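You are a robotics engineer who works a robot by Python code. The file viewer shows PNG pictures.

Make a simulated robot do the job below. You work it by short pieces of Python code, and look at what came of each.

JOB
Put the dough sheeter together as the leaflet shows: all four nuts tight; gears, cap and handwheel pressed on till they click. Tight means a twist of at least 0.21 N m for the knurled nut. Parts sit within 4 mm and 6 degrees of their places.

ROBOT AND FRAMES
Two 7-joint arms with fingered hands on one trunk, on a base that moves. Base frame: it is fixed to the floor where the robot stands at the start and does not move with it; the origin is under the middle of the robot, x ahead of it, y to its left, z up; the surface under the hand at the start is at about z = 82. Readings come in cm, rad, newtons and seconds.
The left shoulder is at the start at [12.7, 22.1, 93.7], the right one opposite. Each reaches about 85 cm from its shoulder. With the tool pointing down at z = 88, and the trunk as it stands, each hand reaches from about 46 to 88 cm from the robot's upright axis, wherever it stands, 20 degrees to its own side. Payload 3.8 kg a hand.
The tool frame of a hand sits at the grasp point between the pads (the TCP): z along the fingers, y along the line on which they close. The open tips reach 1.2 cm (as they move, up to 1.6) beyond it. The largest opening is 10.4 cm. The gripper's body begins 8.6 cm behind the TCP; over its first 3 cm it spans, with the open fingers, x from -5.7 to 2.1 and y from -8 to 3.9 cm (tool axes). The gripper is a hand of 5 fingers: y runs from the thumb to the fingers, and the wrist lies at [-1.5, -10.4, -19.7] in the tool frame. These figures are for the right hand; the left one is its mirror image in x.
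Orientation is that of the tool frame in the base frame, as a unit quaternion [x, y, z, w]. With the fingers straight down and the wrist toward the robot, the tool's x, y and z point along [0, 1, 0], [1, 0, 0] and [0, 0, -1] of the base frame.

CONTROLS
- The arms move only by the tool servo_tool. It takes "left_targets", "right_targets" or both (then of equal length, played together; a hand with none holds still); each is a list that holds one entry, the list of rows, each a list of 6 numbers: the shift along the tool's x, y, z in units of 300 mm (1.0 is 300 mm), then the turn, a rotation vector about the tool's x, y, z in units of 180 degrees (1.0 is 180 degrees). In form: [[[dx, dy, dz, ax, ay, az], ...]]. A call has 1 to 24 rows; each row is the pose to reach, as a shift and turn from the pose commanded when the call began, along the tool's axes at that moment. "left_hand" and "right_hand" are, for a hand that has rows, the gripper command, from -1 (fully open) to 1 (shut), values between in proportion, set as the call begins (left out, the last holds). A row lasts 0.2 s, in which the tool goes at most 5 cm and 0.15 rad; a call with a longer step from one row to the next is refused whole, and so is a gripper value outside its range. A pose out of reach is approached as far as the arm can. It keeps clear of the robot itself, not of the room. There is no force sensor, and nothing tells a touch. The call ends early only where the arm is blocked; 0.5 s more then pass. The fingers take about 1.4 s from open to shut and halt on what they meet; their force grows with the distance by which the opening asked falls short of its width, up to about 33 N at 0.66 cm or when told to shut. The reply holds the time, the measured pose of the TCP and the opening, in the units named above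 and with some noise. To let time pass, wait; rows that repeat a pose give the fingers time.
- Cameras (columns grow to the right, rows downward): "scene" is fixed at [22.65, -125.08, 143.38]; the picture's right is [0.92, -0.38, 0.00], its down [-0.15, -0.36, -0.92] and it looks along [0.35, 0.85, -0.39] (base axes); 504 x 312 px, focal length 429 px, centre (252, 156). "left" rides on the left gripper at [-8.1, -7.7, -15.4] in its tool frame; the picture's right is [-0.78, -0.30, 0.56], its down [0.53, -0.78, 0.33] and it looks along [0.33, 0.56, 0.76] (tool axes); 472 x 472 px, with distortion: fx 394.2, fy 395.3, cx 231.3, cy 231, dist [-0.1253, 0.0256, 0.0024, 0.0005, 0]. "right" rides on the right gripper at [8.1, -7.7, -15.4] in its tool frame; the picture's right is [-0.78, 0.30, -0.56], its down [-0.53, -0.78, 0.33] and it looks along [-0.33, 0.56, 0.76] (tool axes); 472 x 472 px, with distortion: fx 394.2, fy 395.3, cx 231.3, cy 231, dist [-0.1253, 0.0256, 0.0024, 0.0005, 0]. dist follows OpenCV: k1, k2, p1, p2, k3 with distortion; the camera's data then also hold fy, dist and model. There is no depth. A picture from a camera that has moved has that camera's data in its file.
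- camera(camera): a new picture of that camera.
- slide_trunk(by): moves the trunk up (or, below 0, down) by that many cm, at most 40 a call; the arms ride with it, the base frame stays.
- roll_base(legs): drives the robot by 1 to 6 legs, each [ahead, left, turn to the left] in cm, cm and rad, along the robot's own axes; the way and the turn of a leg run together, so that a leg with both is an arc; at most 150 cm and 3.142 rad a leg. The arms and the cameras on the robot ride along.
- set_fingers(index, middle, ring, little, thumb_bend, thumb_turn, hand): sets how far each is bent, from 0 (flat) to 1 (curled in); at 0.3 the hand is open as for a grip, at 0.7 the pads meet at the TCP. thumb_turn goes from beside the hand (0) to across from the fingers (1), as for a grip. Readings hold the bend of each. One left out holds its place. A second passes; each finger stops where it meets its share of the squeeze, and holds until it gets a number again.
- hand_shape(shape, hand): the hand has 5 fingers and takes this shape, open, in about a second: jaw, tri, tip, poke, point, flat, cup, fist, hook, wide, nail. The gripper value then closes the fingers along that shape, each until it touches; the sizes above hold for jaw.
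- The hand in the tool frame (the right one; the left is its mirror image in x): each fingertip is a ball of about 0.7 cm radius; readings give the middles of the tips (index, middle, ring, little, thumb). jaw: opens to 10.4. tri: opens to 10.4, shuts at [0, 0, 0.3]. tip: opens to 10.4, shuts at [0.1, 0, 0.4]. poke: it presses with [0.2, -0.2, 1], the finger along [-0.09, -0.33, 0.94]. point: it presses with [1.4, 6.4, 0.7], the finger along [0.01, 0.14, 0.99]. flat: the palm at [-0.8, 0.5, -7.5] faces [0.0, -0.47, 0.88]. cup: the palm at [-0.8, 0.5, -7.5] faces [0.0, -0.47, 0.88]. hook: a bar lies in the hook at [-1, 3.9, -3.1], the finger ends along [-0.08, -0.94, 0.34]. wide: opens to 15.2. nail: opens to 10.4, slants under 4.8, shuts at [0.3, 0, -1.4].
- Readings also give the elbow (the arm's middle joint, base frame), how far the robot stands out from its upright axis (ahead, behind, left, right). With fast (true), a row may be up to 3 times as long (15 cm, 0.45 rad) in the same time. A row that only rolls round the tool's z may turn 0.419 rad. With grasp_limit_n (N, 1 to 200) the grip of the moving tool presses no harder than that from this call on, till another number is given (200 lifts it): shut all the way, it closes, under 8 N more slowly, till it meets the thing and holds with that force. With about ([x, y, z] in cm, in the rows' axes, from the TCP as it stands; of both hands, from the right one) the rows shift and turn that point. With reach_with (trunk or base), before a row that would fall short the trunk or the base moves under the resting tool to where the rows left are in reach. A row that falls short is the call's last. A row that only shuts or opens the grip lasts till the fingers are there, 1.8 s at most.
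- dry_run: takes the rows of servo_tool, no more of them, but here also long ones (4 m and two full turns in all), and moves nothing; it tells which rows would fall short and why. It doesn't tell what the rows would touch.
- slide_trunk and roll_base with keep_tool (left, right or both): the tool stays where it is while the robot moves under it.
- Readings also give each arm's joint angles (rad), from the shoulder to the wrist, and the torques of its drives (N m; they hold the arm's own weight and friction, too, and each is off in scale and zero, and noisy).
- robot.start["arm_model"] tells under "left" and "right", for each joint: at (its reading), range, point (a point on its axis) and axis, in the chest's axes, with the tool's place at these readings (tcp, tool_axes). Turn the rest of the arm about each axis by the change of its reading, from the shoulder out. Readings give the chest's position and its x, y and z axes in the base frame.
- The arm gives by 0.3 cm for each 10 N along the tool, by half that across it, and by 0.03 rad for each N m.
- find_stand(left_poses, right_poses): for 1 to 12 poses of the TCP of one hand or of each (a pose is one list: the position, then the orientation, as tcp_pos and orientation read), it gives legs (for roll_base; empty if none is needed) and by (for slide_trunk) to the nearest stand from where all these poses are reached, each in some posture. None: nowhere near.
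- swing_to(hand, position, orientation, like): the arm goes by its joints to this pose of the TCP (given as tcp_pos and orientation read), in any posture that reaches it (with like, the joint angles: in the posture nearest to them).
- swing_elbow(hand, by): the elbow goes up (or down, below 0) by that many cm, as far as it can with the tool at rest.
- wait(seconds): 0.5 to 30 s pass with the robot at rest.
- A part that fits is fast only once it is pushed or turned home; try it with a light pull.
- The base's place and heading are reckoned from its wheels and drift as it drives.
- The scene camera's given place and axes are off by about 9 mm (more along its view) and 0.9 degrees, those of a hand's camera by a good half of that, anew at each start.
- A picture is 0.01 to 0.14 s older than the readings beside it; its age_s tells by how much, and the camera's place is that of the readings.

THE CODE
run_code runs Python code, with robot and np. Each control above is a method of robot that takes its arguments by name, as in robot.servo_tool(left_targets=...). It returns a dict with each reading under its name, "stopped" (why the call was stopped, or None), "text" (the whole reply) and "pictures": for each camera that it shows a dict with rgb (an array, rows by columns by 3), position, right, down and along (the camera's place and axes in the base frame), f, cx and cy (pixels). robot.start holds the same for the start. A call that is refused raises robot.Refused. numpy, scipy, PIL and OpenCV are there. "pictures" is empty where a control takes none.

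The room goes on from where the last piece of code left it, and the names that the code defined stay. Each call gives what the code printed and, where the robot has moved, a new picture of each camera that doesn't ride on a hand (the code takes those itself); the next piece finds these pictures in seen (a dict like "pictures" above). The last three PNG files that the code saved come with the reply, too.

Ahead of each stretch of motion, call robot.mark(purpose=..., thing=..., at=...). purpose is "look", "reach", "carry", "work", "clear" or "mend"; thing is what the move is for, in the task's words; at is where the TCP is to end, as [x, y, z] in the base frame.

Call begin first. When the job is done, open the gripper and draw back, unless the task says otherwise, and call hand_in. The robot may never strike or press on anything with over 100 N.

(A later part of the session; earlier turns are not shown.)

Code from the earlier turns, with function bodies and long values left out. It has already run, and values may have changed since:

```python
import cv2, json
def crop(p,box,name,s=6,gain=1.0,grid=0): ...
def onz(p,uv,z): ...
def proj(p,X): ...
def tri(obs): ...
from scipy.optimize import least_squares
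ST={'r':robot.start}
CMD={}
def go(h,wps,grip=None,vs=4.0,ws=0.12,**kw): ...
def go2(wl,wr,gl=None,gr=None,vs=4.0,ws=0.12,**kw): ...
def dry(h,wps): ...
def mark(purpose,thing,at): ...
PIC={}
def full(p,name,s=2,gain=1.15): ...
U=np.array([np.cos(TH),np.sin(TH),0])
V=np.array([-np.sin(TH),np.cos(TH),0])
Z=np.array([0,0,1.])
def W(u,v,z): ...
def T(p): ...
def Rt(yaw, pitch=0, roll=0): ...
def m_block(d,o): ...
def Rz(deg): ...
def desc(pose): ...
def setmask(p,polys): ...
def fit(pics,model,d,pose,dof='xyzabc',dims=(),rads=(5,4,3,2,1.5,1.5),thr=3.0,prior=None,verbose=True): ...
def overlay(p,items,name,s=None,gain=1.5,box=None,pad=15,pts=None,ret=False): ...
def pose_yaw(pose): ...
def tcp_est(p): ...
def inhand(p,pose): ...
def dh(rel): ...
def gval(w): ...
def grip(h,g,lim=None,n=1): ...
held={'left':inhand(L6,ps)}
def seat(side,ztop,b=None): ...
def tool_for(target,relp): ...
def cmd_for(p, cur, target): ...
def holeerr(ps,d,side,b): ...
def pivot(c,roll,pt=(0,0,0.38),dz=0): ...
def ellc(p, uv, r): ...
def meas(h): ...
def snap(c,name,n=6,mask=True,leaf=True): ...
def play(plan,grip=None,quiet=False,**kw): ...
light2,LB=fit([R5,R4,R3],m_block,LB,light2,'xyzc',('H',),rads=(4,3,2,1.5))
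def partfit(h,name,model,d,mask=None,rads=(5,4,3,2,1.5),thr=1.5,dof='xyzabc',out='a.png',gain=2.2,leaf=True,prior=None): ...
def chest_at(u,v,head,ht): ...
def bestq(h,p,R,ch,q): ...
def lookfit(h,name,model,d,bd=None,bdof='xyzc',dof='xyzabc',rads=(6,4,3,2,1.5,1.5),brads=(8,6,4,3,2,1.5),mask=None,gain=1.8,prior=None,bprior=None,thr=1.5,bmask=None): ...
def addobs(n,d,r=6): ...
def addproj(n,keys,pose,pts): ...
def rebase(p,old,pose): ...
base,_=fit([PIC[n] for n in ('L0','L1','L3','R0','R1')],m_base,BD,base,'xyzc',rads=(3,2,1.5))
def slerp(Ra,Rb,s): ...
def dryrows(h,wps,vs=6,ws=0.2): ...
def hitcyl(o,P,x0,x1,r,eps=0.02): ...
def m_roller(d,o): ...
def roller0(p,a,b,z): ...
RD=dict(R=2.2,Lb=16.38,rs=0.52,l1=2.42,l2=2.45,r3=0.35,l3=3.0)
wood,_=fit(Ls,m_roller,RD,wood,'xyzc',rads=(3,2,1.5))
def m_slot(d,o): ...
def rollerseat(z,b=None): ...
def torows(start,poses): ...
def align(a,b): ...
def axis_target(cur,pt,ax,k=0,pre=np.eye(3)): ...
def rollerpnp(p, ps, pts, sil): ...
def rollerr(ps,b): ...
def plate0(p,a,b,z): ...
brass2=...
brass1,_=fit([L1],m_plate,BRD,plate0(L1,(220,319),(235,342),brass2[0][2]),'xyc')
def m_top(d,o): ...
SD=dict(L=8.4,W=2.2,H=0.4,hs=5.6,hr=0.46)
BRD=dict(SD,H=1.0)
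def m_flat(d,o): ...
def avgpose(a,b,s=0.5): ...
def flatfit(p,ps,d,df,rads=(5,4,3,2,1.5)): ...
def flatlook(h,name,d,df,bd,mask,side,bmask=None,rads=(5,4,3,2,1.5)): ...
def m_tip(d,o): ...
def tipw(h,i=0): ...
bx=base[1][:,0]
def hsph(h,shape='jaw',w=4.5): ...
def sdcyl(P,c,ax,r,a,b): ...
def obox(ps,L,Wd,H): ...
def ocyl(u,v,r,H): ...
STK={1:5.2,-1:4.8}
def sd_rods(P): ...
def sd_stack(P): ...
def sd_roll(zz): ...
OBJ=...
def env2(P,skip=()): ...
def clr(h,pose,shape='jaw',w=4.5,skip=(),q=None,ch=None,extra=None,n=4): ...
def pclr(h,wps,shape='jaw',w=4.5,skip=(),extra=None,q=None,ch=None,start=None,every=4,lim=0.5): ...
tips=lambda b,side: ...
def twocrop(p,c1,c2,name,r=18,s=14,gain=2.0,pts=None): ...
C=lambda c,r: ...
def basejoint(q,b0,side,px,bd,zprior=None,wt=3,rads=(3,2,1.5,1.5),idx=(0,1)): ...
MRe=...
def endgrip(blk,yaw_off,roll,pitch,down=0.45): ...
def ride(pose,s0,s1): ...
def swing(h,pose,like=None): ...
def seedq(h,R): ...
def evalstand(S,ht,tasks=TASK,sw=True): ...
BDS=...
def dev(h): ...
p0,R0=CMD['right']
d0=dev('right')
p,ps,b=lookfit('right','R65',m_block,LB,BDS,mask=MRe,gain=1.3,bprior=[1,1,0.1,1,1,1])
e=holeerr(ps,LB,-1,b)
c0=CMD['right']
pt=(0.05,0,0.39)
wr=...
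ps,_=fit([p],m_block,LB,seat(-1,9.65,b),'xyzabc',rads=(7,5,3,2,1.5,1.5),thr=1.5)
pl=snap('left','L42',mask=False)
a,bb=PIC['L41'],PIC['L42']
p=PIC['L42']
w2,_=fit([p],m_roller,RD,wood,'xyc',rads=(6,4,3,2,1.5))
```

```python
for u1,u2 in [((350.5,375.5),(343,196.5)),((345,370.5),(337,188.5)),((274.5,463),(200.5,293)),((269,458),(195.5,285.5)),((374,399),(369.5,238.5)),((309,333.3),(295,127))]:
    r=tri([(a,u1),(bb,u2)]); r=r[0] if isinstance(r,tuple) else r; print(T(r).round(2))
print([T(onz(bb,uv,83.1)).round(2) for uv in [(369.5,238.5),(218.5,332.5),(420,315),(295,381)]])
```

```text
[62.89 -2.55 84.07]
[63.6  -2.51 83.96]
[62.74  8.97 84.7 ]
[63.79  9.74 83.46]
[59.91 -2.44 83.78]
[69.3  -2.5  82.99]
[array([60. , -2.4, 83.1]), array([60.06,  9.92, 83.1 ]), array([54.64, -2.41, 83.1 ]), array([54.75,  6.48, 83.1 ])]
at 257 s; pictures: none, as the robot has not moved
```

```python
wood=w2
t,R=tcp_est(PIC['L42']); offL=CMD['left'][0]-t; print(T(offL).round(2))
Rw=Rt(pose_yaw(wood)-90,-11); pw=wood[0]-Rw@[0.2,0,0.42]+offL
wl=[(pw-Rw[:,2]*3,Rw,1.5),(pw,Rw,0.8)]
q=pclr('left',wl,'jaw',6.4,('wood',),every=10)
p0,R0=CMD['right']; Rb=Rt(pose_yaw(brass2)); pb=brass2[0]*[1,1,0]+[0,0,82.07+0.78+0.42]
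print(clr('right',(pb,Rb),'tip',10.4,('brass2',),np.array(ST['r']['right_joint angles']),n=5))
for ro in (5,10,15): print(ro,clr('right',pivot((pb,Rb),ro,(0,0,0.4)),'tip',10.4,('brass2',),np.array(ST['r']['right_joint angles']),n=5)[0])
wr=[(p0+Z*6.5,R0,2.2),(W(61,-50,98),Rt(-8,0,12),4),(pb+Z*7-U*3,Rt(-8.4,0,8),4)]
pclr('right',wr,'tip',10.4,(),every=4); dry('left',wl)
```

```text
[-0.02 -0.    0.15]
[58.7  3.5 90.7] [(6.5, 'table', 'tip'), (12.7, 'bar1', 'tip'), (13.1, 'leaflet', 'finger')] e 0.000 jm 0.12
[57.2  3.4 85.4] [(1.4, 'table', 'tip'), (11.3, 'bar1', 'finger'), (12.2, 'leaflet', 'finger')] e 0.000 jm 0.05
q [ 1.47  1.75 -1.62  2.46  0.93 -1.16  1.22]
([(0.1, 'table', 'tip'), (1.1, 'tray', 'finger'), (1.6, 'leaflet', 'palm'), (2.6, 'nutB', 'tip'), (2.9, 'nutA', 'tip')], array([ 1.39498611,  0.49153458, -1.35932265,  1.15095064,  0.97550989,
       -0.92528352,  0.53617927]), np.float64(2.4593765350126743e-05))
5 [(0.1, 'table', 'tip'), (1.1, 'tray', 'finger'), (2.3, 'leaflet', 'palm'), (2.6, 'nutB', 'tip'), (2.9, 'nutA', 'tip')]
10 [(0.1, 'table', 'tip'), (1.1, 'tray', 'finger'), (2.6, 'nutB', 'tip'), (2.8, 'gearA', 'curled'), (2.9, 'nutA', 'tip')]
15 [(0.1, 'table', 'tip'), (1.1, 'tray', 'finger'), (2.3, 'gearA', 'curled'), (2.6, 'nutB', 'tip'), (2.9, 'nutA', 'tip')]
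[ 55.2 -39.8  94.8] [(0.5, 'rods', 'curled'), (1.3, 'stack', 'tip'), (6.2, 'steel', 'tip')] e 0.000 jm 0.39
[ 59.1 -46.6  98.4] [(5.3, 'rods', 'tip'), (6.3, 'stack', 'tip'), (9.7, 'steel', 'tip')] e 0.000 jm 0.61
[ 69.5 -51.2  90.3] [(2.8, 'leaflet', 'tip'), (5.7, 'nutA', 'tip'), (6.1, 'brass2', 'tip')] e 0.000 jm 1.00
q [ 1.43  0.66 -1.27  1.37  1.14 -1.01  0.54]
every row is in reach
left
at 259 s; pictures: scene
```

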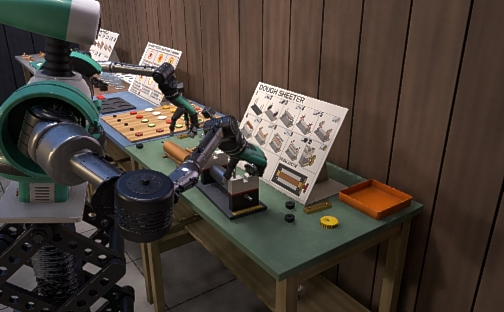

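```python
mark('reach','wood roller',pw)
go2(wl,wr)
grip('left',1,20)
go('left',[(pw+Z*1.2,Rw,0.6),(pw+Z*4,Rw,1.4)])
print(ST['r']['left_fingertips'])
p=snap('left','L43',mask=False); full(p,'a.png',2,1.3)
pr=snap('right','R67',mask=False); full(pr,'b.png',2,1.3)
```

```text
left uvz [57.12  3.43 85.34] d [-0.03  0.   -0.05] drot [-0.1  0.2 -0.4] yaw -0.8 z [-0.19  0.   -0.98] w 6.48 q [ 1.5   1.76 -1.64  2.46  0.94 -1.17  1.21] elb [ 33.  32. 114.] t 261.7
right uvz [ 69.36 -51.18  90.47] d [-0.12 -0.01  0.2 ] drot [-0.2 -0.   0.3] yaw -8.1 z [ 0.02  0.13 -0.99] w 9.76 q [ 1.45  0.67 -1.28  1.38  1.14 -1.02  0.55] elb [ 26. -61. 108.] t 261.7
left uvz [57.16  3.45 85.34] d [ 0.01  0.02 -0.05] drot [-0.1  0.2 -0.4] yaw -0.8 z [-0.19  0.   -0.98] w 3.93 q [ 1.5   1.76 -1.64  2.46  0.94 -1.17  1.21] elb [ 33.  32. 114.] t 263.2
[[-0.56, 2.69, 0.39], [1.02, 2.79, 0.41], [2.65, 2.6, 0.15], [4.41, 2.62, -1.28], [-0.11, -2.74, 0.26]] [0.54, 0.54, 0.56, 0.57, 0.55, 1.0]
left uvz [57.09  3.52 89.09] d [-0.06  0.09 -0.3 ] drot [-0.2  0.2 -0.3] yaw -0.7 z [-0.2   0.   -0.98] w 3.55 q [ 1.56  1.79 -1.54  2.49  1.08 -1.25  1.15] elb [ 33.  32. 115.] t 264.4
[[-0.49, 2.59, 0.41], [1.09, 2.58, 0.24], [2.7, 2.5, -0.06], [4.29, 2.34, -1.22], [-0.11, -2.74, 0.26]]
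L43 leaf pts 0
R67 leaf pts 3
at 266 s; pictures: scene, a.png, b.png
```

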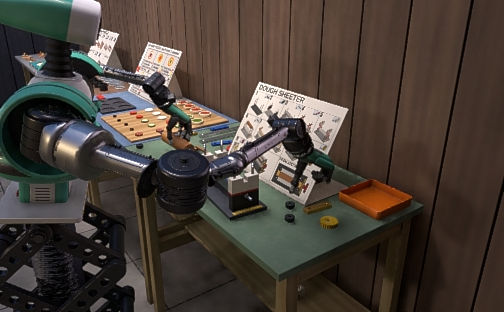

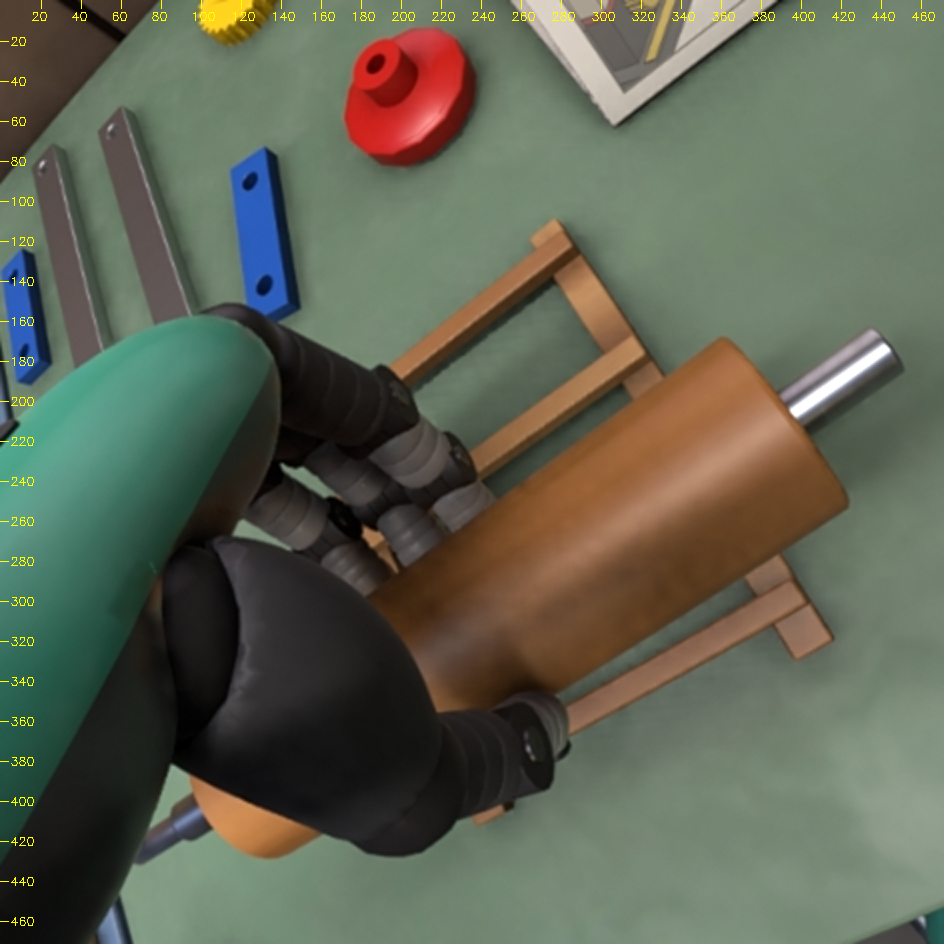

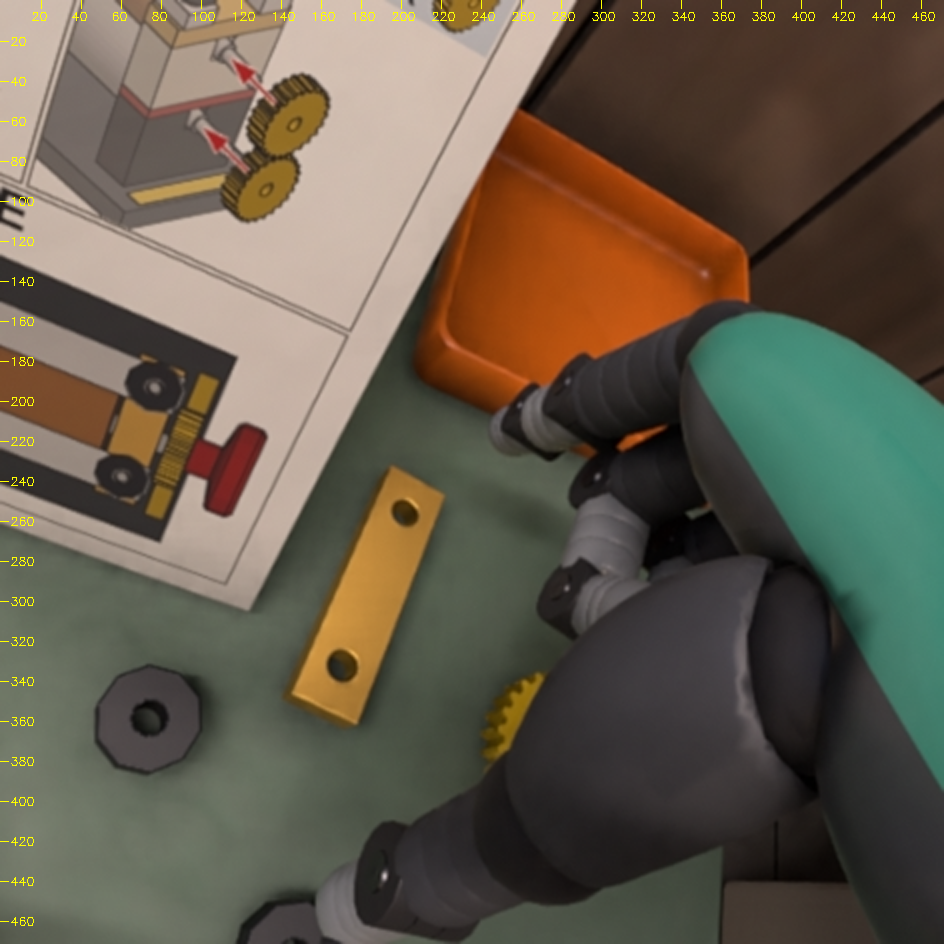

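```python
MLw=[[(0,212),(30,183),(105,150),(160,166),(200,184),(236,222),(248,250),(222,270),(196,288),(190,300),(215,335),(222,353),(262,343),(284,352),(287,378),(272,400),(232,408),(215,426),(190,430),(160,416),(92,386),(45,472),(0,472)]]
p=PIC['L43']; setmask(p,MLw); t,R=tcp_est(p)
ps=(t+R@[0.2,0,0.45],np.c_[R[:,0],np.cross(Z,R[:,0]),Z])
ps,_=fit([p],m_roller,RD,ps,'xyzbc',rads=(10,7,5,3,2,1.5)); held['left']=inhand(p,ps); print(dh(held['left']))
overlay(p,[(m_roller,RD,ps)],'a.png',gain=1.3)
```

```text
uvz [57.13  3.65 88.77] yaw 92.20 zaxis [ 0.124 -0.025  0.992] {} n 116 med 0.20 sd [0.004 0.005 0.02  0.012 0.001]
pos [ 0.25 -0.01  0.55] x [ 0.998 -0.057 -0.019] z [-0.026 -0.071 -0.997]
at 266 s; pictures: a.png
```

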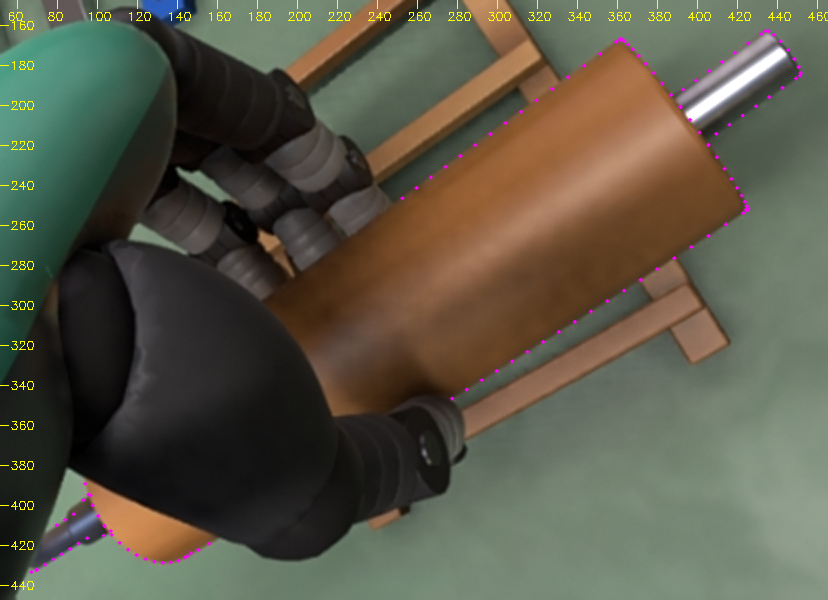

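```python
def roller_tool(zax,b,R0,rel):
    x=R0@rel[1][:,0]; R=align(x,-b[1][:,1])@R0
    return (b[0]+Z*zax-R@rel[0],R)
tg=roller_tool(16.0,base,Rt(-186,-20),held['left'])
RP=np.array([[x,r*np.cos(a),r*np.sin(a)] for x,r in [(-10.6,.6),(-8.2,2.2),(-4,2.2),(0,2.2),(4,2.2),(8.2,2.2),(10.6,.6),(13.6,.4)] for a in np.linspace(0,6.28,8,endpoint=False)])
exr=held['left'][0]+RP@held['left'][1].T
OBJ.pop('wood',None)
wl=[(W(58,2,94),Rt(-20,-14),3),(W(59,-3,100),Rt(-65,-17),3),(W(58.5,-12,102),Rt(-120,-19),3),(W(57,-24,102),Rt(-172,-20),3),(tg[0]+Z*1.5+V*1,tg[1],3),(tg[0],tg[1],1.5)]
q=pclr('left',wl,'jaw',4.4,('table',),extra=exr,every=5); dry('left',wl)
```

```text
[57.3  3.1 90.3] [(11.9, 'plate', 'part'), (12.5, 'stack', 'part'), (12.6, 'steel', 'part')] e 0.000 jm 0.03
[58.1  1.5 94.6] [(11.2, 'stack', 'part'), (11.9, 'rods', 'part'), (12.9, 'steel', 'part')] e 0.000 jm 0.13
[58.6 -1.  97.6] [(11.2, 'stack', 'part'), (11.7, 'rods', 'part'), (13.7, 'leaflet', 'finger')] e 0.000 jm 0.24
[ 59.   -3.7 100.2] [(10.9, 'leaflet', 'part'), (11.8, 'rods', 'part'), (12.1, 'stack', 'part')] e 0.000 jm 0.36
[ 58.8  -7.2 100.9] [(7.6, 'leaflet', 'part'), (9.7, 'rods', 'finger'), (10.5, 'wedge', 'part')] e 0.000 jm 0.44
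[ 58.6 -10.6 101.7] [(6.6, 'rods', 'finger'), (8.6, 'leaflet', 'part'), (8.6, 'wedge', 'part')] e 0.000 jm 0.43
[ 58.1 -15.  102. ] [(3.8, 'rods', 'part'), (6.8, 'stack', 'part'), (10.9, 'steel', 'tip')] e 0.000 jm 0.36
[ 57.5 -20.  102. ] [(2.9, 'rods', 'part'), (6.2, 'stack', 'part'), (10.0, 'steel', 'part')] e 0.000 jm 0.28
[ 56.7 -25.3 101.9] [(2.7, 'rods', 'part'), (6.0, 'stack', 'part'), (9.5, 'steel', 'part')] e 0.000 jm 0.19
[ 55.8 -30.1 100. ] [(1.9, 'rods', 'part'), (4.2, 'stack', 'part'), (7.7, 'steel', 'part')] e 0.000 jm 0.16
q [ 1.76  0.3  -1.39  1.47  1.88 -1.85 -1.69]
every row is in reach
left
at 268 s; pictures: scene
```

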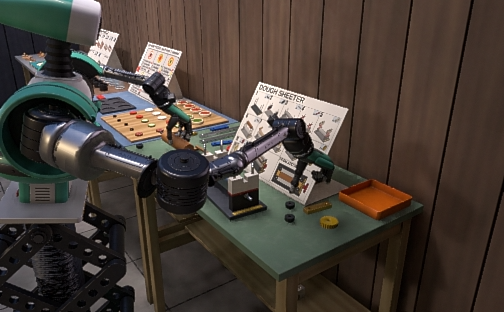

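```python
pr=PIC['R67']; b2,dd=fit([pr],m_flat,BRD,brass2,'xyc',rads=(5,3,2,1.5)); 
b3,dd=fit([pr,PIC['R57'],PIC['R61']],m_flat,BRD,b2,'xyzc',dims=('H','hr'),rads=(3,2,1.5))
t,R=tcp_est(pr); offR=CMD['right'][0]-t; print(T(offR).round(2))
Rb=Rt(pose_yaw(b2),0,8); pb=b2[0]*[1,1,0]+[0,0,82.07+0.75]-Rb@[0.03,-0.1,0.4]+offR*[1,1,0.5]
wr=[(pb+Z*3,Rb,0.6),(pb+Z*1.5,Rb,0.4)]
mark('carry','wood roller',tg[0]-Z*7)
go2(wl,wr)
print(ST['r']['left_fingertips'])
p,ps,sh=partfit('left','L44',m_roller,RD,MLw,rads=(10,7,5,3,2,1.5),dof='xyzbc',gain=1.3)
full(p,'b.png',2,1.3)
```

```text
uvz [ 72.35 -51.12  83.14] yaw -8.48 zaxis [0. 0. 1.] {} n 288 med 0.22 sd [0.004 0.004 0.002]
uvz [ 72.5  -51.16  83.11] yaw -8.43 zaxis [0. 0. 1.] {'H': 1.089, 'hr': 0.458} n 821 med 0.21 sd [0.004 0.003 0.009 0.001 0.013 0.004]
[ 0.31 -0.11 -0.19]
left uvz [ 55.81 -29.93 100.06] d [-0.02  0.15  0.08] drot [-0.  -0.2 -0.1] yaw -189.6 z [ 0.35 -0.02 -0.94] w 3.56 q [ 1.81  0.32 -1.46  1.47  1.94 -1.8  -1.7 ] elb [ 54.  -0. 117.] t 275.0
right uvz [ 72.71 -51.32  84.59] d [-0.04  0.02 -0.02] drot [-0.2  0.  -0.1] yaw -8.5 z [ 0.02  0.13 -0.99] w 9.76 q [ 1.4   0.52 -1.32  1.12  1.14 -0.88  0.46] elb [ 29. -58. 106.] t 275.0
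[[-0.62, 2.56, 0.43], [1.13, 2.54, 0.38], [2.79, 2.44, 0.1], [4.29, 2.34, -1.22], [-0.04, -2.65, 0.27]]
L44 leaf pts 0
uvz [ 56.15 -30.2   99.49] yaw -96.86 zaxis [ 0.106 -0.054  0.993] {} n 124 med 0.17 sd [0.004 0.005 0.016 0.019 0.001]
 in hand pos [ 0.26 -0.05  0.55] x [ 0.999 -0.03   0.018] z [-0.    -0.448 -0.894] shift 0.05
at 275 s; pictures: scene, a.png, b.png
```

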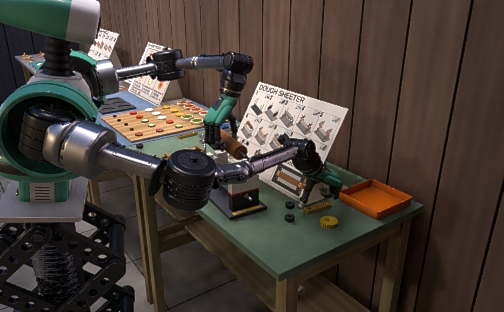

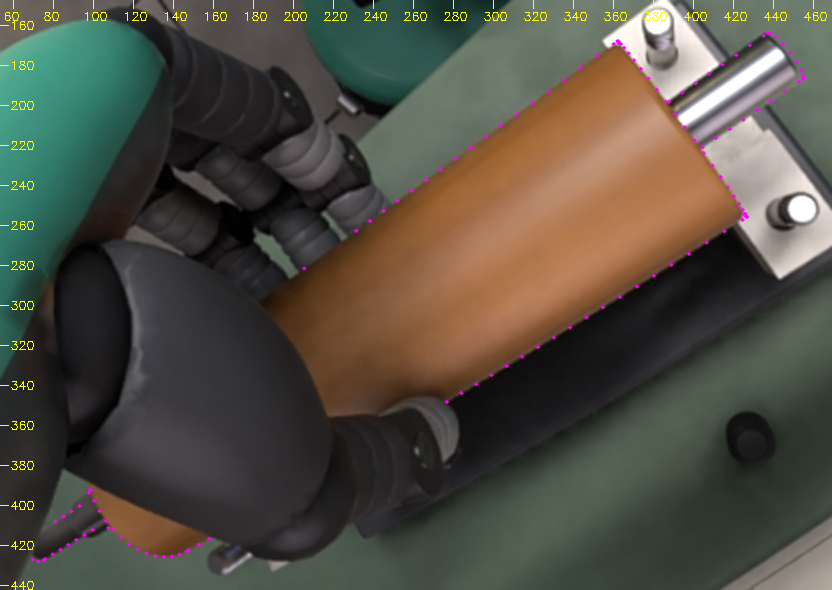

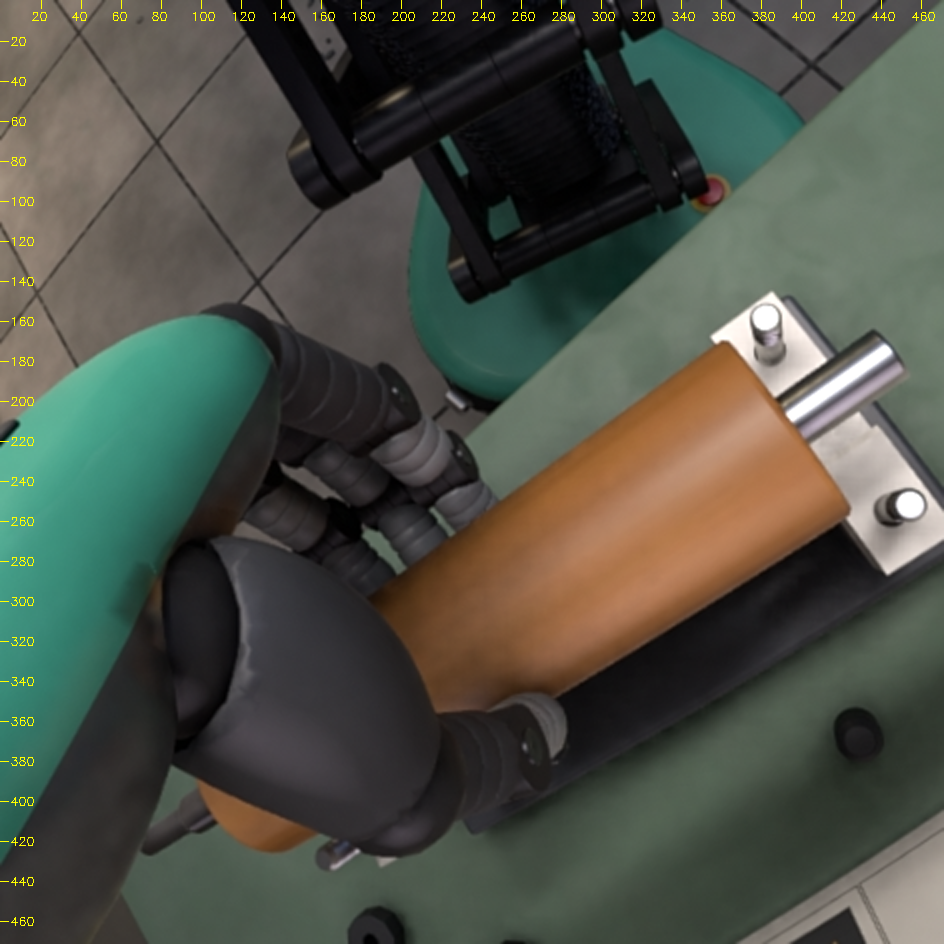

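```python
def tipfit(p,obs,b0,zp=3,refine=True):
    # obs: list of (sx,side,(px,py)); sx=+1 back rod
    A=np.array([[sx*2.8,sd*9.5,13.42] for sx,sd,_ in obs]); B=np.array([o[2] for o in obs],float)
    f=lambda x:(b0[0]+x[:3],Rz(np.degrees(x[3]))@b0[1])
    if refine:
        for i in range(len(B)):
            X=b0[0]+b0[1]@A[i]; r=0.29*p['f']/((X-np.array(p['position']))@np.array(p['along'])); c=ellc(p,B[i],r)
            if np.linalg.norm(c-B[i])<1.5: B[i]=c
    s=least_squares(lambda x:np.r_[(proj(p,f(x)[0]+A@f(x)[1].T)-B).ravel(),x[2]*zp,x[3]*30],np.zeros(4)); print(desc(f(s.x)),'res',s.fun.round(1),B.round(1).tolist()); return f(s.x)
p=PIC['L44']; b=tipfit(p,[(-1,1,(382,158.5)),(1,1,(454.5,251.5)),(1,-1,(164,428))],base)
print(rollerr(ps,b))
tgt=axis_target(ps,b[0]+Z*12.5,-b[1][:,1]); c=cmd_for(p,ps,tgt)
go('left',[(c[0]+Z*2,c[1],1),(c[0],c[1],0.8)])
p,ps,sh=partfit('left','L45',m_roller,RD,MLw,rads=(7,5,3,2,1.5),dof='xyzbc',gain=1.3)
full(p,'b.png',2,1.3); print(proj(p,np.array(tips(b,1)+tips(b,-1))).round(1))
```

```text
uvz [ 56.27 -30.22  83.12] yaw -6.21 zaxis [0. 0. 1.] res [ 0.4  0.3 -0.2 -0.5 -0.4  0.3 -1.  -0. ] [[382.4, 158.5], [454.6, 252.0], [164.0, 428.0]]
[[-0.02  8.18 16.74]
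 [-0.21 -8.18 16.01]]
left uvz [ 55.79 -29.95  96.1 ] d [-0.15  0.12  0.01] drot [-0.  -0.1 -0. ] yaw -188.0 z [ 0.34 -0.06 -0.94] w 3.54 q [ 1.74  0.36 -1.48  1.53  1.87 -1.71 -1.72] elb [ 54.   1. 115.] t 278.6
L45 leaf pts 0
uvz [ 56.32 -30.24  95.68] yaw -95.81 zaxis [ 0.095 -0.003  0.995] {} n 124 med 0.17 sd [0.004 0.005 0.016 0.018 0.001]
 in hand pos [ 0.22 -0.07  0.55] x [ 0.999 -0.041  0.02 ] z [-0.003 -0.433 -0.902] shift 0.04
[[468.7 247.7]
 [378.6 131.6]
 [127.5 447.7]
 [ 83.4 353.9]]
at 279 s; pictures: scene, a.png, b.png
```

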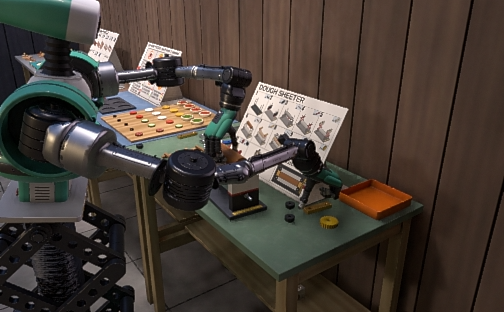

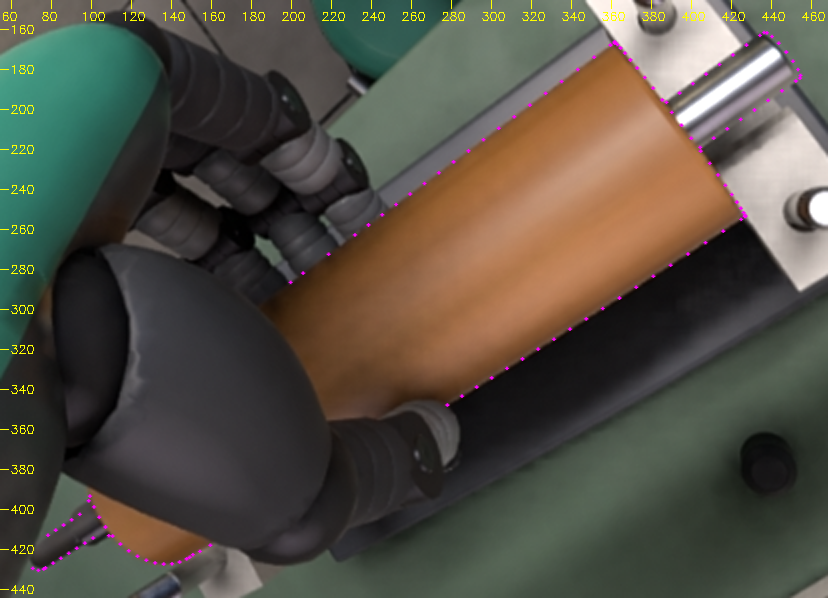

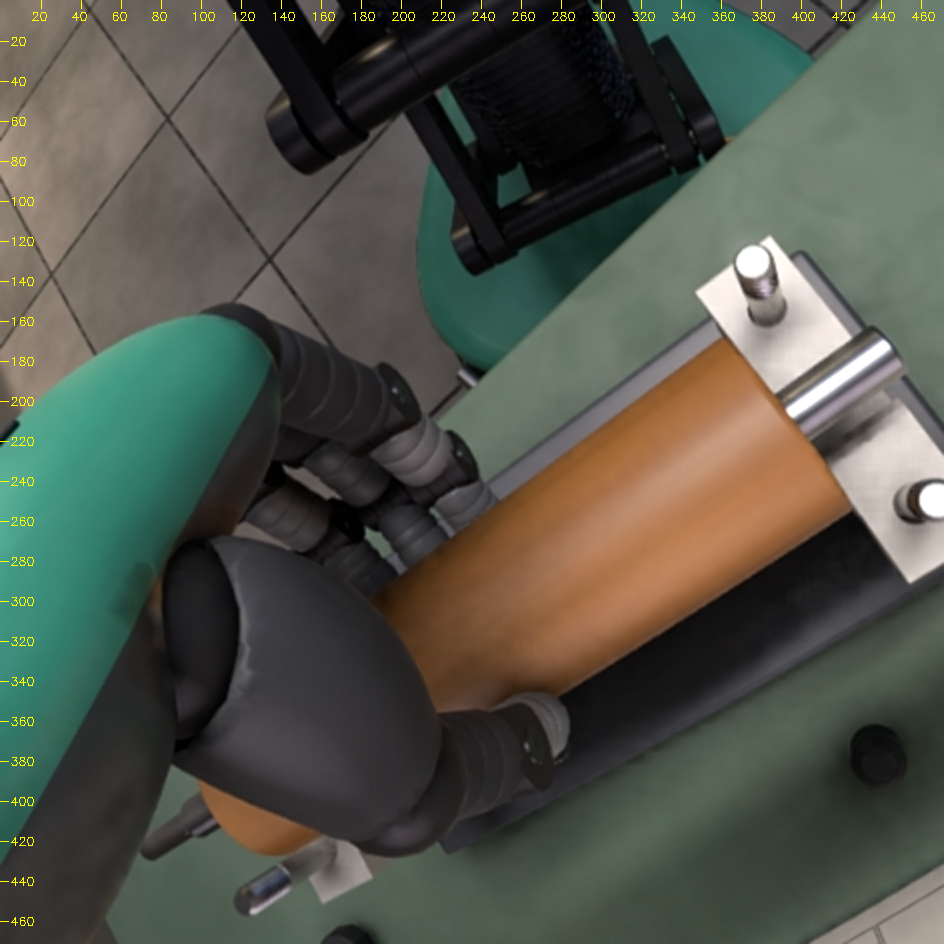

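```python
p=PIC['L45']; twocrop(p,(126,448),(453,249),'a.png',r=18,s=12,gain=1.5)
b=tipfit(p,[(-1,1,(376,131)),(1,1,(466,249)),(1,-1,(121.5,451))],base,zp=2,refine=False); print(rollerr(ps,b))
q=dict(p); m=p['mask'].copy(); cv2.fillPoly(m,[np.array([(190,290),(360,165),(388,196),(436,160),(455,185),(406,222),(428,255),(270,352),(130,432),(95,390)],np.int32),np.array([(364,125),(385,118),(394,160),(375,165)],np.int32),np.array([(445,240),(472,236),(472,264),(448,262)],np.int32)],1); q['mask']=m
lb,_=fit([q],m_top,dict(SD,hr=0.46),seat(1,9.65,b),'xyzc',rads=(5,3,2,1.5)); overlay(q,[(m_top,SD,lb)],'b.png',gain=1.1)
bb=(lb[0]-lb[1]@[0,9.5,9.65],b[1]); bb=(lb[0]-b[1]@[0,9.5,9.65],b[1]); print(desc(bb),rollerr(ps,bb))
```

```text
uvz [ 56.23 -30.33  83.45] yaw -6.25 zaxis [0. 0. 1.] res [-0.8 -0.1  0.7  0.3  0.2 -0.4 -0.  -0.1] [[376.0, 131.0], [466.0, 249.0], [121.5, 451.0]]
[[ 1.000e-02  8.290e+00  1.220e+01]
 [ 1.400e-01 -8.090e+00  1.226e+01]]
uvz [ 57.36 -20.93  93.24] yaw -6.41 zaxis [0. 0. 1.] {} n 34 med 0.06 sd [0.008 0.005 0.033 0.001]
uvz [ 56.33 -30.38  83.59] yaw -6.25 zaxis [0. 0. 1.] [[-0.08  8.32 12.06]
 [ 0.04 -8.06 12.12]]
at 279 s; pictures: a.png, b.png
```

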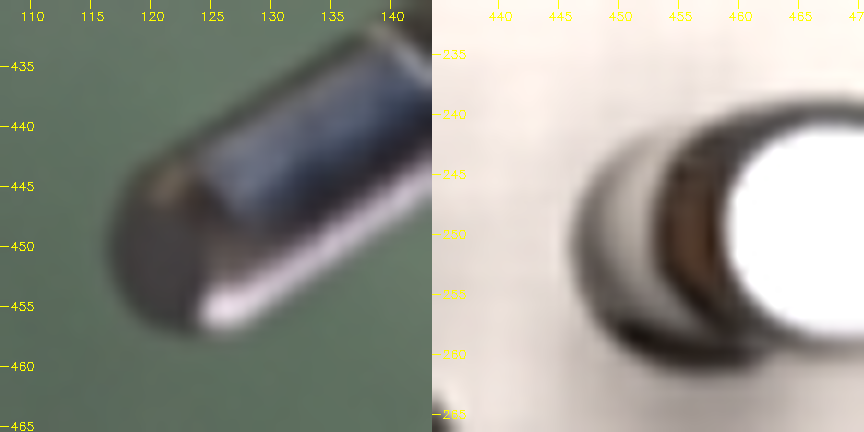

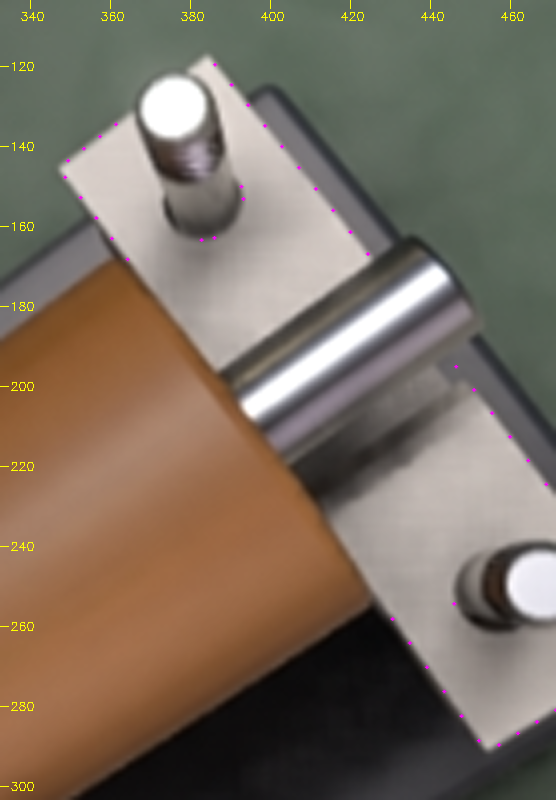

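```python
bm=((b[0]+bb[0])/2,b[1])
tgt=axis_target(ps,bm[0]+Z*12.0,-bm[1][:,1]); c=cmd_for(p,ps,tgt)
d0=dev('left')
go('left',[(c[0],c[1],0.3),(c[0]-Z*3.1,c[1],0.45)]); print((dev('left')-d0).round(2))
p,ps,sh=partfit('left','L46',m_roller,RD,MLw,rads=(7,5,3,2,1.5),dof='xyzbc',gain=1.3); print(rollerr(ps,bm))
full(p,'b.png',2,1.3)
```

```text
left uvz [ 55.9  -30.03  92.68] d [-0.01  0.15 -0.15] drot [-0.1 -0.1 -0.3] yaw -188.8 z [ 0.34 -0.06 -0.94] w 3.56 q [ 1.71  0.36 -1.52  1.53  1.85 -1.66 -1.74] elb [ 54.   1. 114.] t 282.8
[ 0.14  0.02 -0.16]
L46 leaf pts 0
uvz [ 56.24 -30.39  92.42] yaw -96.30 zaxis [ 0.155 -0.018  0.988] {} n 122 med 0.16 sd [0.003 0.006 0.016 0.022 0.   ]
 in hand pos [ 0.23 -0.09  0.52] x [ 0.999 -0.038  0.026] z [ 0.002 -0.486 -0.874] shift 0.03
[[-0.03  8.15  8.92]
 [-0.04 -8.23  8.87]]
at 283 s; pictures: scene, a.png, b.png
```

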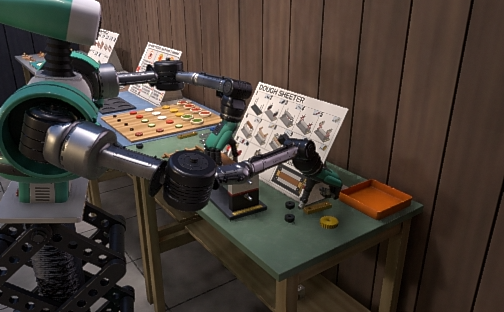

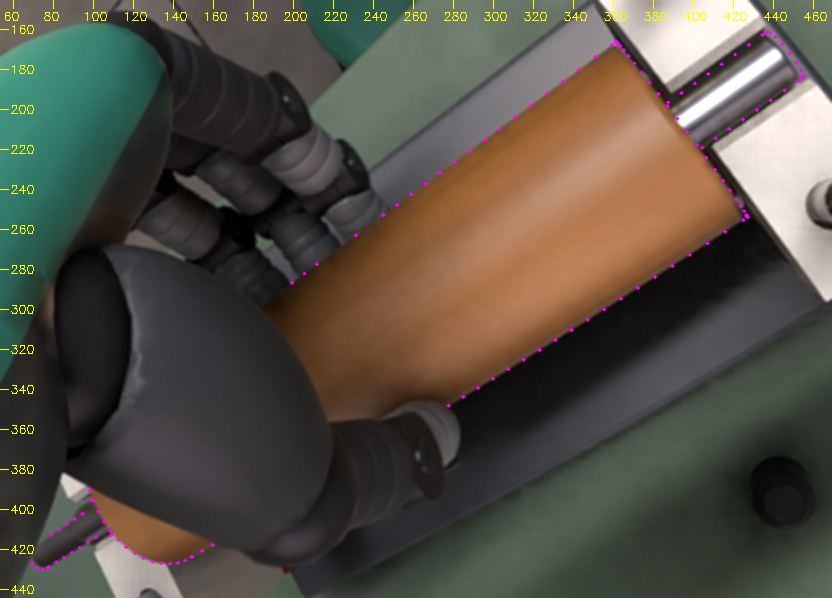

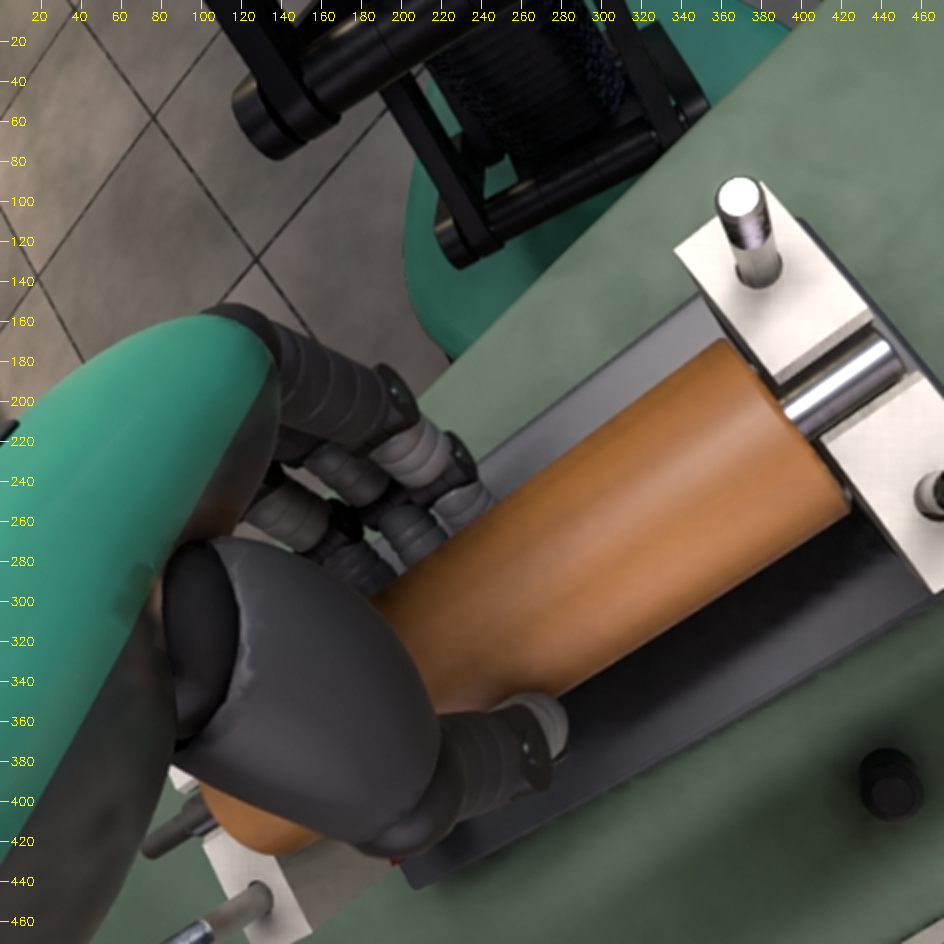

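```python
pr=snap('right','R68',mask=False); setmask(pr,[[(155,425),(185,408),(250,365),(250,472),(150,472)]])
BRD['H']=1.08
b2,_=fit([pr],m_flat,BRD,b2,'xyzc',rads=(5,3,2,1.5)); overlay(pr,[(m_flat,BRD,b2)],'a.png',gain=1.3)
t,R=tcp_est(pr); offR=CMD['right'][0]-t; print(T(offR).round(2))
pb=b2[0]-Z*(1.08-0.75)-Rb@[0.03,-0.1,0.4]+offR; print(T(pb),T(CMD['right'][0]))
```

```text
R68 leaf pts 3
uvz [ 72.47 -51.21  83.13] yaw -8.32 zaxis [0. 0. 1.] {} n 263 med 0.25 sd [0.009 0.006 0.019 0.001]
[ 0.01 -0.   -0.03]
[ 72.5687181  -51.30717129  83.16031596] [ 72.74814502 -51.33132821  84.61487928]
at 285 s; pictures: a.png
```

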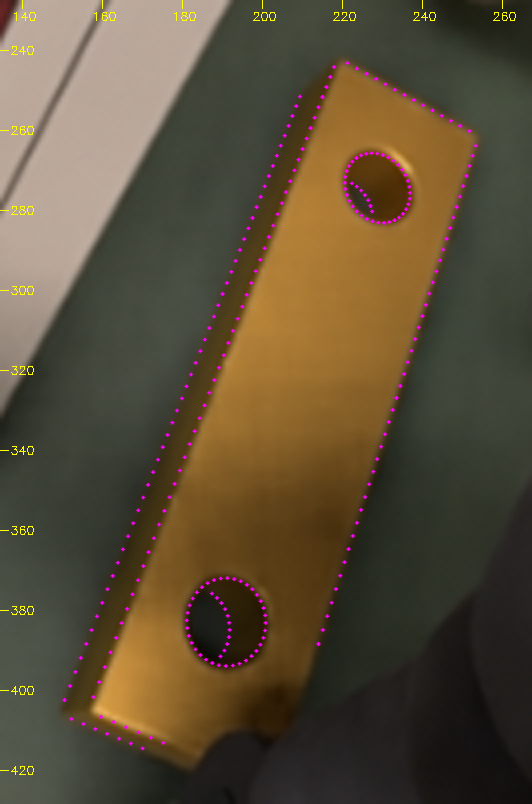

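```python
pl0,Rl0=CMD['left']; pb=pb-Z*0.06
mark('clear','wood roller',pl0+Z*9)
go2([(pl0-Z*0.12,Rl0,0.1)],[(pb,Rb,0.5)])
play({'left':[CMD['left']],'right':[CMD['right']]},{'left':gval(6.6),'right':1},grasp_limit_n=15)
print(ST['r']['left_fingertips'],ST['r']['right_fingertips'])
p=snap('left','L47',mask=False); full(p,'a.png',2,1.3)
pr=snap('right','R69',mask=False); full(pr,'b.png',2,1.3)
```

```text
left uvz [ 55.88 -30.18  92.65] d [-0.02 -0.01 -0.06] drot [-0.  -0.2 -0.4] yaw -188.9 z [ 0.34 -0.06 -0.94] w 3.62 q [ 1.7   0.36 -1.52  1.53  1.84 -1.66 -1.74] elb [ 54.   0. 114.] t 286.2
right uvz [ 72.63 -51.4   83.06] d [ 0.06 -0.09 -0.04] drot [-0.2  0.  -0.1] yaw -8.5 z [ 0.02  0.13 -0.99] w 9.76 q [ 1.37  0.52 -1.32  1.11  1.13 -0.86  0.46] elb [ 29. -58. 105.] t 286.2
left uvz [ 55.89 -30.19  92.62] d [-0.01 -0.01 -0.09] drot [-0.2 -0.2 -0.2] yaw -188.7 z [ 0.34 -0.06 -0.94] w 6.66 q [ 1.7   0.36 -1.52  1.53  1.84 -1.66 -1.74] elb [ 54.   0. 114.] t 287.9
right uvz [ 72.6  -51.39  83.12] d [ 0.03 -0.09  0.02] drot [-0.2  0.  -0.1] yaw -8.5 z [ 0.02  0.13 -0.99] w 8.86 q [ 1.38  0.52 -1.32  1.11  1.13 -0.86  0.46] elb [ 29. -58. 106.] t 287.9
[[-0.59, 3.94, 0.4], [1.07, 3.95, 0.49], [2.83, 4.09, 0.0], [4.17, 4.27, -1.22], [0.0, -4.23, 0.28]] [[-0.02, 4.65, 0.62], [-0.81, -0.31, -5.65], [-2.34, -0.62, -6.39], [-3.62, -0.64, -6.9], [0.07, -4.74, 0.3]]
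L47 leaf pts 0
R69 leaf pts 3
at 288 s; pictures: scene, a.png, b.png
```

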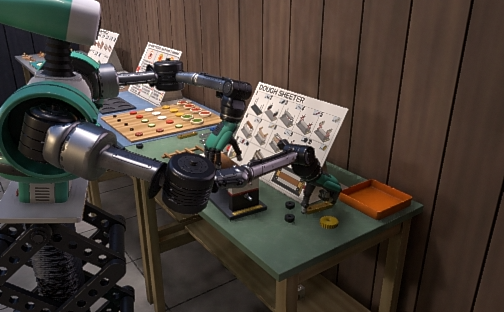

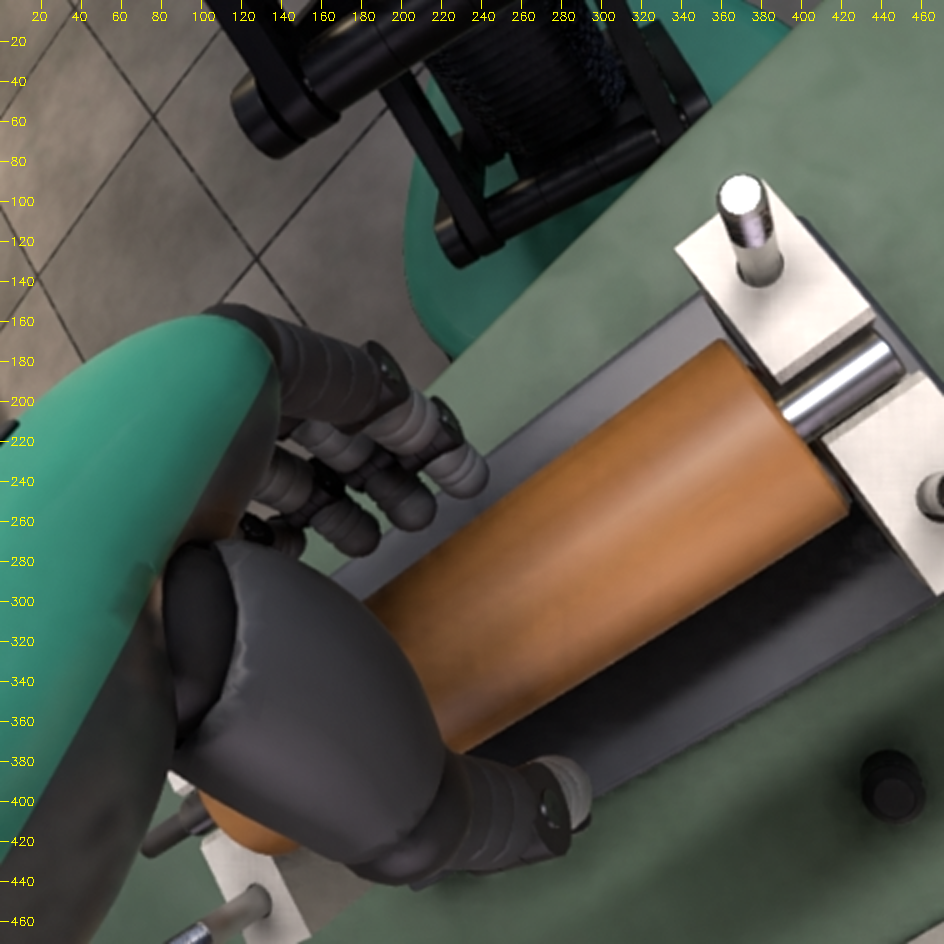

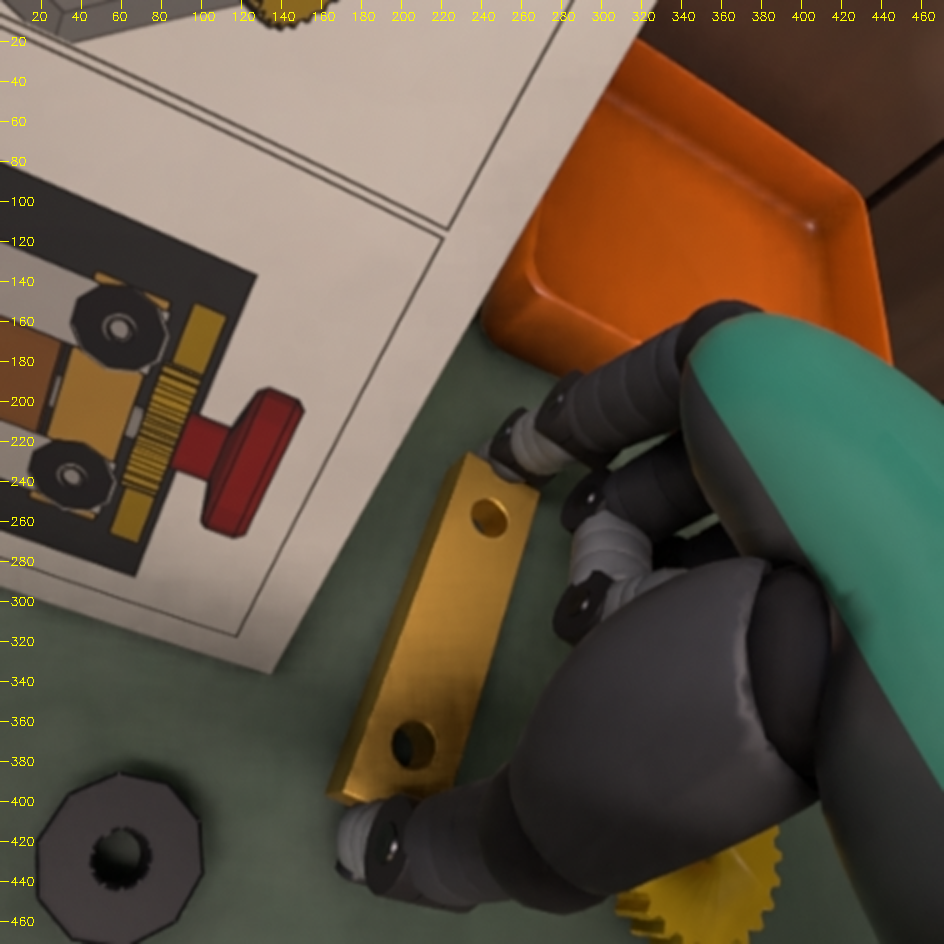

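```python
OBJ['wood']=sd_roll(8.85); OBJ.pop('brass2',None)
pl0,Rl0=CMD['left']
Rb1=Rt(pose_yaw(brass1),0,-8); pb1=brass1[0]*[1,1,0]+[0,0,82.07+0.75]-Rb1@[-0.03,-0.1,0.4]
wl=[(pl0-Rl0[:,2]*3+Z*1,Rl0,2),(pl0-Rl0[:,2]*4+Z*4.5,Rl0,3),(W(60,-12,103),Rt(-130,-14),4),(W(65,8,101),Rt(-60,-7),4),(pb1+Z*8-U*2,Rb1,4)]
q=pclr('left',wl,'jaw',6.6,(),every=6)
tg=tool_for(seat(-1,13.42+1.08+2.3),(np.array([0,0,0.05]),Rb.T@b2[1]))
wr=[(pb+Z*1.2,Rb,0.4),(pb+Z*5-U*2-V*0.5,Rb,1.0),(W(64,-51,95),Rb,1.2)]
q=pclr('right',wr,'tip',8.4,('table',),every=6)
dry('left',wl)
```

```text
[ 55.4 -30.1  94.6] [(1.3, 'wood', 'tip'), (4.0, 'steel', 'tip'), (4.2, 'stack', 'tip')] e 0.000 jm 0.32
[ 55.8 -25.8 101.4] [(5.1, 'rods', 'tip'), (5.5, 'wood', 'tip'), (7.1, 'stack', 'tip')] e 0.000 jm 0.27
[ 58.3 -17.5 102.4] [(3.5, 'rods', 'tip'), (5.7, 'wood', 'tip'), (7.0, 'stack', 'tip')] e 0.000 jm 0.35
[ 60.6  -9.5 102.8] [(7.4, 'rods', 'tip'), (9.5, 'stack', 'tip'), (10.2, 'wood', 'tip')] e 0.000 jm 0.43
[ 62.5  -2.  102. ] [(13.5, 'leaflet', 'tip'), (14.4, 'rods', 'finger'), (15.3, 'wedge', 'tip')] e 0.000 jm 0.55
[ 64.4   5.5 101.2] [(13.1, 'leaflet', 'finger'), (16.9, 'wheel', 'tip'), (17.5, 'table', 'tip')] e 0.000 jm 0.56
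[66.3 12.4 98.4] [(14.0, 'bar1', 'tip'), (14.8, 'table', 'tip'), (16.0, 'bar2', 'tip')] e 0.000 jm 0.56
[68.3 19.  94.5] [(10.2, 'bar2', 'tip'), (10.4, 'brass1', 'tip'), (10.5, 'bar1', 'tip')] e 0.000 jm 0.59
[69.9 24.5 91.2] [(6.8, 'brass1', 'tip'), (7.6, 'table', 'tip'), (7.7, 'bar2', 'tip')] e 0.000 jm 0.59
q [ 1.65  1.97 -1.62  1.85  1.47 -0.8   0.39]
[ 72.6 -51.3  83.5] [(1.8, 'tray', 'finger'), (2.8, 'leaflet', 'palm'), (3.0, 'nutB', 'tip')] e 0.000 jm 0.92
[ 71.  -51.7  87.3] [(3.5, 'leaflet', 'tip'), (3.9, 'nutA', 'tip'), (4.3, 'tray', 'tip')] e 0.000 jm 1.00
[ 66.5 -51.3  92.4] [(5.0, 'leaflet', 'tip'), (7.7, 'nutA', 'tip'), (8.6, 'wood', 'tip')] e 0.000 jm 0.95
[ 64. -51.  95.] [(7.1, 'wood', 'tip'), (7.8, 'leaflet', 'tip'), (8.3, 'stack', 'tip')] e 0.000 jm 0.86
q [ 1.48  0.85 -1.25  1.65  1.17 -1.11  0.64]
every row is in reach
left
at 288 s; pictures: scene
```

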